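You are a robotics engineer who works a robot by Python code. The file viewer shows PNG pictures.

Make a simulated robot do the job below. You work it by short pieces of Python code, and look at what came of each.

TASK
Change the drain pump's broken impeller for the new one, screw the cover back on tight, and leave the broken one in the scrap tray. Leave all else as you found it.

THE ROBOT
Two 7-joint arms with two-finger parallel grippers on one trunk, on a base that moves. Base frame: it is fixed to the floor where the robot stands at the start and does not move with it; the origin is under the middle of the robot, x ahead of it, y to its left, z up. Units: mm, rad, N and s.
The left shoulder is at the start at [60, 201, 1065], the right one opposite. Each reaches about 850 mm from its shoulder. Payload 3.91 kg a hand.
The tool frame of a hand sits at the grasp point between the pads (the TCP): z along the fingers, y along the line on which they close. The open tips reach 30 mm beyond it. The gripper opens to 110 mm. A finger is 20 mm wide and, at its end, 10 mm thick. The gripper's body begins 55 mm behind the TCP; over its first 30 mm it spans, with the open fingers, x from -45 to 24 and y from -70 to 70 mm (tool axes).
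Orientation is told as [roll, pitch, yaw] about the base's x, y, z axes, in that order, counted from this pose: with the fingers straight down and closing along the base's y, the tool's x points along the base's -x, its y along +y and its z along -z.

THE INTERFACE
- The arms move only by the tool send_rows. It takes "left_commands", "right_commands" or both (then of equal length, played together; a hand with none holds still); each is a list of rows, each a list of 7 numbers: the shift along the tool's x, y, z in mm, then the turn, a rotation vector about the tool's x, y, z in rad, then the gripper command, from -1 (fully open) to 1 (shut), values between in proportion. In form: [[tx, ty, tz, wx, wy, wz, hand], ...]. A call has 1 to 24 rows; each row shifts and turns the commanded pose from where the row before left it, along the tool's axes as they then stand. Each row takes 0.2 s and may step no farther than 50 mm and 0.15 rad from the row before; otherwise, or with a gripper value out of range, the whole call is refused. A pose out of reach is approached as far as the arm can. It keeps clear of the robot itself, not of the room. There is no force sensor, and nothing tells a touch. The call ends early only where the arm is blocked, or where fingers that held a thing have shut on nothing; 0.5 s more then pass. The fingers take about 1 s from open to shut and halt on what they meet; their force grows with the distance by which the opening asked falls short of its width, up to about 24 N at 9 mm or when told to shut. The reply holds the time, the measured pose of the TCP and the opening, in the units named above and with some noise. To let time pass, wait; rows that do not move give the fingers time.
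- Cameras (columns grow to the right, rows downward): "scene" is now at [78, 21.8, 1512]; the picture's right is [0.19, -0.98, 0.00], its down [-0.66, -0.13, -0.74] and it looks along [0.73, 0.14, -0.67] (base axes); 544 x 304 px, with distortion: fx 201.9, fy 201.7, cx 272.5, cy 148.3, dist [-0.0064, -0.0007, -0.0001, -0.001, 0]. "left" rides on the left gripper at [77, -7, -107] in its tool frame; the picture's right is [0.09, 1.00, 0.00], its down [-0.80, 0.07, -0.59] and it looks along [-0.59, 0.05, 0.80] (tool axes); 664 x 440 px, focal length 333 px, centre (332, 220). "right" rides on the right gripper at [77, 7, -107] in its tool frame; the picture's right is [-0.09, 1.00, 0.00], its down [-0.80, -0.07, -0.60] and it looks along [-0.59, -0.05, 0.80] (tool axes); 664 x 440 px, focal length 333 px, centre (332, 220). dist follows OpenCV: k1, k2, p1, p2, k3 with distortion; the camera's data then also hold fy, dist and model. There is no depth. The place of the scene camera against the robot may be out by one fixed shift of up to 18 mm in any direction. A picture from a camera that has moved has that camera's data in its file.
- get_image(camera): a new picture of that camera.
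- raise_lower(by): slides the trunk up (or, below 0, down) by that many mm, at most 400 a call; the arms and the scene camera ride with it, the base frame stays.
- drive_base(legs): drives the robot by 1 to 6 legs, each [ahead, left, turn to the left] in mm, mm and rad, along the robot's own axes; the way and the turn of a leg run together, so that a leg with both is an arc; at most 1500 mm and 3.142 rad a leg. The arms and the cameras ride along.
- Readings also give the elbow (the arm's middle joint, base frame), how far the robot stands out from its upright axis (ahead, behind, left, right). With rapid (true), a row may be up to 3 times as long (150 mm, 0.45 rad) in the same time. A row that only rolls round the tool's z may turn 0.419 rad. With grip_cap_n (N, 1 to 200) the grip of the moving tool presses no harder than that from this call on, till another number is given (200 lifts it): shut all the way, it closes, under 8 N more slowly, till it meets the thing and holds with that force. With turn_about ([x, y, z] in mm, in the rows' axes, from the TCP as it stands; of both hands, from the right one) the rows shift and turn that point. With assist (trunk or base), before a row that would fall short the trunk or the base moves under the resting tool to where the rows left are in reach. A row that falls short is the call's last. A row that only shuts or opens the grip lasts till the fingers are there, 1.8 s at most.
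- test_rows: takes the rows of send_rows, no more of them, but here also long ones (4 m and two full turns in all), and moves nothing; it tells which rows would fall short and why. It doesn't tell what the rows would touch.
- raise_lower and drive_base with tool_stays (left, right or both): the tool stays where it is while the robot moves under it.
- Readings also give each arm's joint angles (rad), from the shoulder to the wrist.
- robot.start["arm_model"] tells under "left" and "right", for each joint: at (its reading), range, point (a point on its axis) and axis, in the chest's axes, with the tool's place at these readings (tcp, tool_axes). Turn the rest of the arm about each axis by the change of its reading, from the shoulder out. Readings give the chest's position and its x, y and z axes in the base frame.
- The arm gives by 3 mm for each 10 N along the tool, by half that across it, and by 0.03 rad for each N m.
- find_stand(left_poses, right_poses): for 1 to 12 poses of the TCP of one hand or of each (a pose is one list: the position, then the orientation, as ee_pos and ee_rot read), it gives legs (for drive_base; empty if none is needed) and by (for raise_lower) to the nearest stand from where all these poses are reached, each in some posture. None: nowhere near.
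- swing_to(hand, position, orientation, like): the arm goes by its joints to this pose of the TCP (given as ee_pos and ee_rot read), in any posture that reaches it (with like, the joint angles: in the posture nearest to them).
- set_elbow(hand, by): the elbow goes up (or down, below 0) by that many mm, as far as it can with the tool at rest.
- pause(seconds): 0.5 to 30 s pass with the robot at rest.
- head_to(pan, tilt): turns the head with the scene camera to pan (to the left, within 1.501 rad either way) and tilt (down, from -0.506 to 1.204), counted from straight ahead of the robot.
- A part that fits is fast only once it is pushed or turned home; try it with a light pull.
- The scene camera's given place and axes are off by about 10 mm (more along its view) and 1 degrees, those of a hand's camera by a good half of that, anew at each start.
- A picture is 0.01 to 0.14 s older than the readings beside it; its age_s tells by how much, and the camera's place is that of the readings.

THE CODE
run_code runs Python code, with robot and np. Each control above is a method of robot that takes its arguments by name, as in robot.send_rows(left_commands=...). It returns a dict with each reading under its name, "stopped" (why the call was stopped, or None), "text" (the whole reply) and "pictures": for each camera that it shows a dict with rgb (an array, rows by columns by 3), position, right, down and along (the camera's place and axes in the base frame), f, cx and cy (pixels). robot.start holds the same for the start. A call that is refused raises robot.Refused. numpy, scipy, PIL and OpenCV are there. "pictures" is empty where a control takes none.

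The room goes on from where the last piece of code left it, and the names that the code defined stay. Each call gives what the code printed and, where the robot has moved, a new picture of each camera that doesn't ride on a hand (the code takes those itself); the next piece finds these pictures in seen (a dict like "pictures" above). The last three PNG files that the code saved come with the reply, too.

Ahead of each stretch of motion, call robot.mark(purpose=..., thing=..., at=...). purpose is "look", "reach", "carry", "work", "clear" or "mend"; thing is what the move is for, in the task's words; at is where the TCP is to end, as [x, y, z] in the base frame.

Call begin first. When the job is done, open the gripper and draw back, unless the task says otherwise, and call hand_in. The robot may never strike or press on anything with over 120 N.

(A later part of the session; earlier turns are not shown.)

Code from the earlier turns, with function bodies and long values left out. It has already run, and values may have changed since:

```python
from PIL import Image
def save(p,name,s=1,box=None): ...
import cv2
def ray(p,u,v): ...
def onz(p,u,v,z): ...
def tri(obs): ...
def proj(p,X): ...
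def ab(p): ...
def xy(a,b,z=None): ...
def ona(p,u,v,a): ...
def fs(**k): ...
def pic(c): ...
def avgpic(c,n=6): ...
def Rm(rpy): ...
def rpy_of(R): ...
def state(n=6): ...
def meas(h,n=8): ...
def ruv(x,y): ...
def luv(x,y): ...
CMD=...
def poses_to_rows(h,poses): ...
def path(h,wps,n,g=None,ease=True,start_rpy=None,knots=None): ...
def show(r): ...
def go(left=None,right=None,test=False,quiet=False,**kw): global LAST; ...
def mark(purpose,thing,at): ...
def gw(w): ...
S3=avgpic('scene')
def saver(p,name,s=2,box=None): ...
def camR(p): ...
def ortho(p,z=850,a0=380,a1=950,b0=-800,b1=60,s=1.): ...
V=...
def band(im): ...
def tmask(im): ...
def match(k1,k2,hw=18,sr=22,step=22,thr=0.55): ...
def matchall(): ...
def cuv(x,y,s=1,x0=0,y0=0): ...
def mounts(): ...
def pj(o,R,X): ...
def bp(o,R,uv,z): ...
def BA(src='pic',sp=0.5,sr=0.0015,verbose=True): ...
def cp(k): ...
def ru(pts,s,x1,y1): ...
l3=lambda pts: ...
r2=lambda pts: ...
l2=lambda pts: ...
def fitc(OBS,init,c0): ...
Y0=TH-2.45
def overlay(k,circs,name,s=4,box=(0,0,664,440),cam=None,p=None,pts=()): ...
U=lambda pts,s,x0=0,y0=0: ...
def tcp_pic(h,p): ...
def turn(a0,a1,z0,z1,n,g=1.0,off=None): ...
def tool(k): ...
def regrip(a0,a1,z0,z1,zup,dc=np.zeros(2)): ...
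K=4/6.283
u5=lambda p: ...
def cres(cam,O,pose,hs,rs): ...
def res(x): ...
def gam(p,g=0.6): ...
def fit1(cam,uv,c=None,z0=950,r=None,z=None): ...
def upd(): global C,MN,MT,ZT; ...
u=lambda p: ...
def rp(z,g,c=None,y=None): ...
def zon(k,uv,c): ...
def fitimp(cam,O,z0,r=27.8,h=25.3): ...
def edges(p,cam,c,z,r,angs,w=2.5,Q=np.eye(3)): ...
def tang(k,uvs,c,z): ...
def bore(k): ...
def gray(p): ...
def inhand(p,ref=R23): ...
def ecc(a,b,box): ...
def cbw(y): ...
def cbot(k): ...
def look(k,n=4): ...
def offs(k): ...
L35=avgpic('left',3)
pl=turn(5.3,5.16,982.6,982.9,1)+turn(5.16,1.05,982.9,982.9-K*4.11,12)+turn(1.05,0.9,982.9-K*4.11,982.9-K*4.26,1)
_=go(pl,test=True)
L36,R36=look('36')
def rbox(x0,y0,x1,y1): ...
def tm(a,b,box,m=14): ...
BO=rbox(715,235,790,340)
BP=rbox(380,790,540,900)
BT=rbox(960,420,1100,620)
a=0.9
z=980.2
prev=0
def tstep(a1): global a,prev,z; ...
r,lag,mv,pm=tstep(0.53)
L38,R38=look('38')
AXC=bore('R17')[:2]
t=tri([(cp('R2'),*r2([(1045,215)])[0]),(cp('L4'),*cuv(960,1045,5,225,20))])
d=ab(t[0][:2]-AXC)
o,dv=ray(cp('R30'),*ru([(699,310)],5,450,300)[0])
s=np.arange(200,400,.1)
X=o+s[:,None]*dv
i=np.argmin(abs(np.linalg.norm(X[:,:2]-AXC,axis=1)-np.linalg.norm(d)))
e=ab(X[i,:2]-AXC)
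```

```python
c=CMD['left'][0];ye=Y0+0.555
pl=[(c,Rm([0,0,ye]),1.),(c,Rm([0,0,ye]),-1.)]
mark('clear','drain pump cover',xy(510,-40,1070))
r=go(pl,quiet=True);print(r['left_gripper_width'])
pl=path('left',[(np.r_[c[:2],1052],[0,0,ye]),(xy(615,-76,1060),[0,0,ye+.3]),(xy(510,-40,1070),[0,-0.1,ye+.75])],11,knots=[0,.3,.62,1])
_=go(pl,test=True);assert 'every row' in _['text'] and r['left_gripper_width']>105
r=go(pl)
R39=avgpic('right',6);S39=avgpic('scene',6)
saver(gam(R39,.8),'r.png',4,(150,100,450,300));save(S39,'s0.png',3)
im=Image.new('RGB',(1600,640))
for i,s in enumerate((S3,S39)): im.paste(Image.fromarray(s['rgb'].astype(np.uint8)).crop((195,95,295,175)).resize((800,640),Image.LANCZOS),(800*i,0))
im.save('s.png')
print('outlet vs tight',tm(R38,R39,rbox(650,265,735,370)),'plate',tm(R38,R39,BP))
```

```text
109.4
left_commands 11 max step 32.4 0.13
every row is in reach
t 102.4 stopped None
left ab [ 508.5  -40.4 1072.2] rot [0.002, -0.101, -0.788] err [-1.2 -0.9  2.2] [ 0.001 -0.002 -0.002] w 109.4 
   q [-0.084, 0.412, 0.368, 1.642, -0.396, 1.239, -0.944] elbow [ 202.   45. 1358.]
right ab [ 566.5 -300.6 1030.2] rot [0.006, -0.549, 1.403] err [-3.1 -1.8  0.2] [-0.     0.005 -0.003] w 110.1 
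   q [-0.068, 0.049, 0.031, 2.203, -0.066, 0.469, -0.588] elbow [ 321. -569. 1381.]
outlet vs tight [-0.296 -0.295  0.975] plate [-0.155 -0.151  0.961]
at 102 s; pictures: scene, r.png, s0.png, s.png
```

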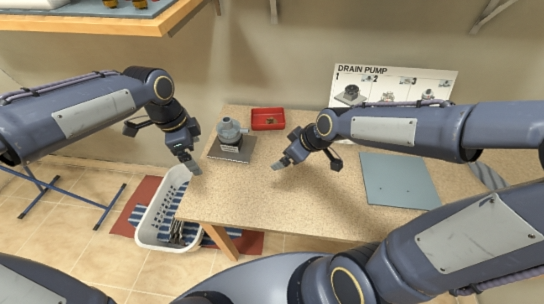

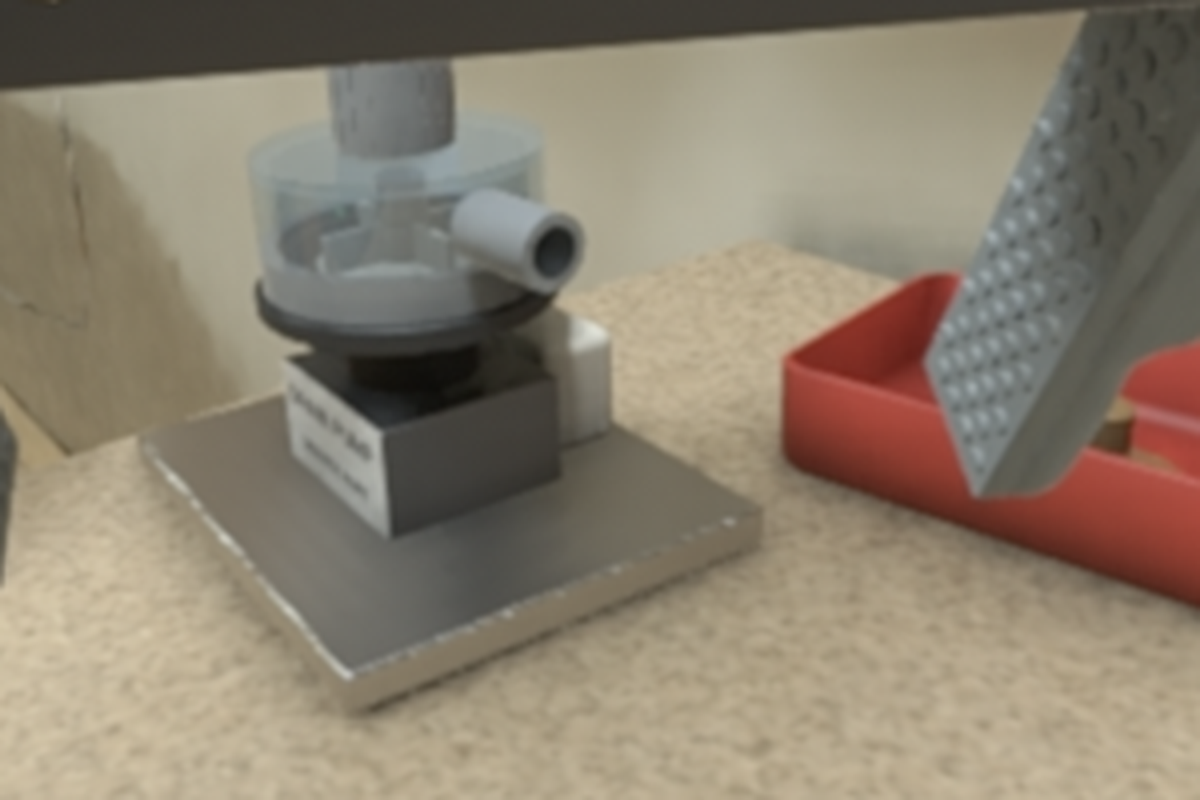

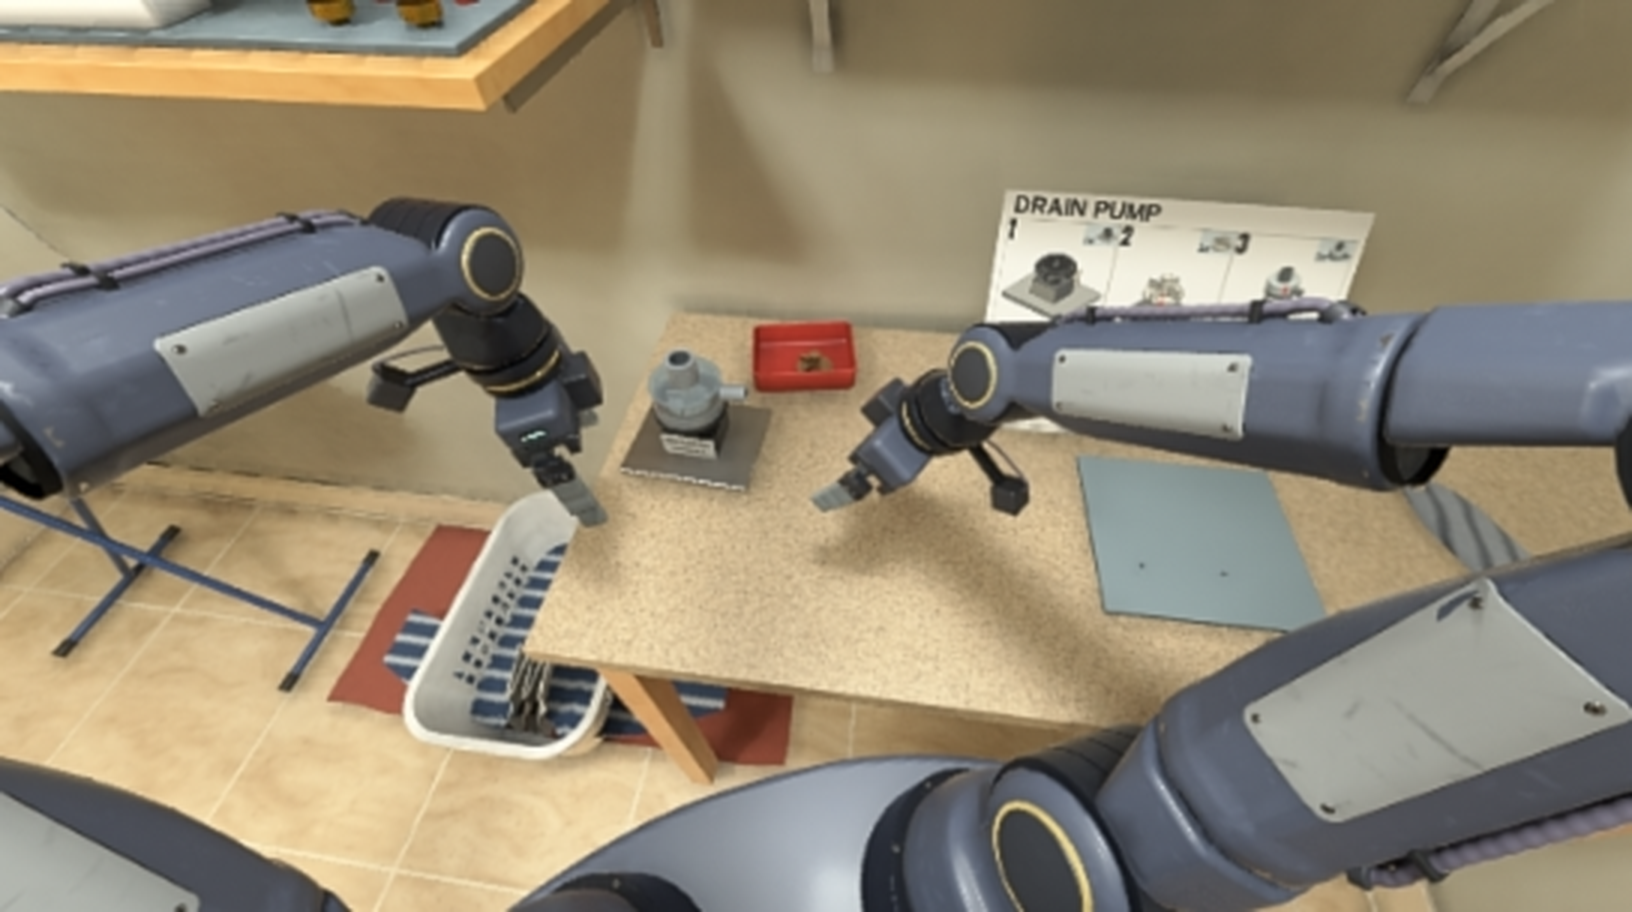

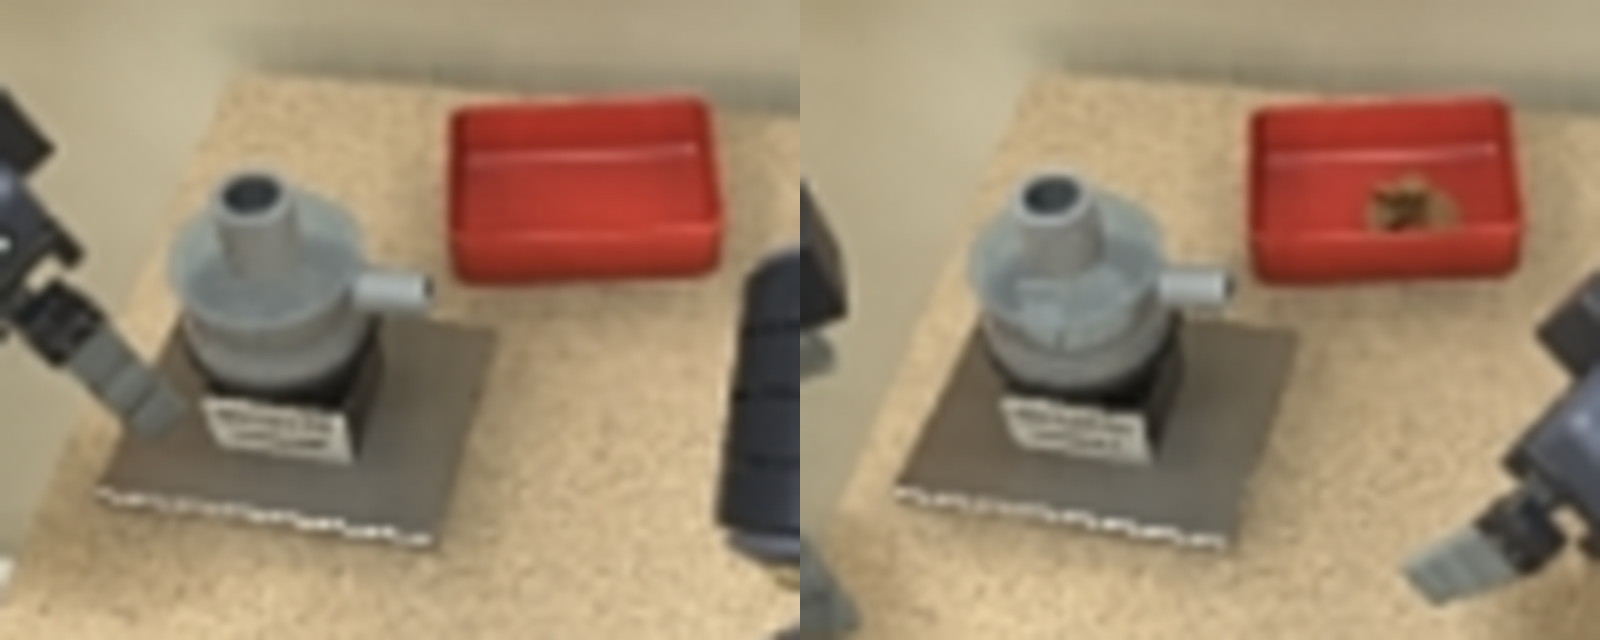

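Request:
hand_in()

```text
Handed in.
```

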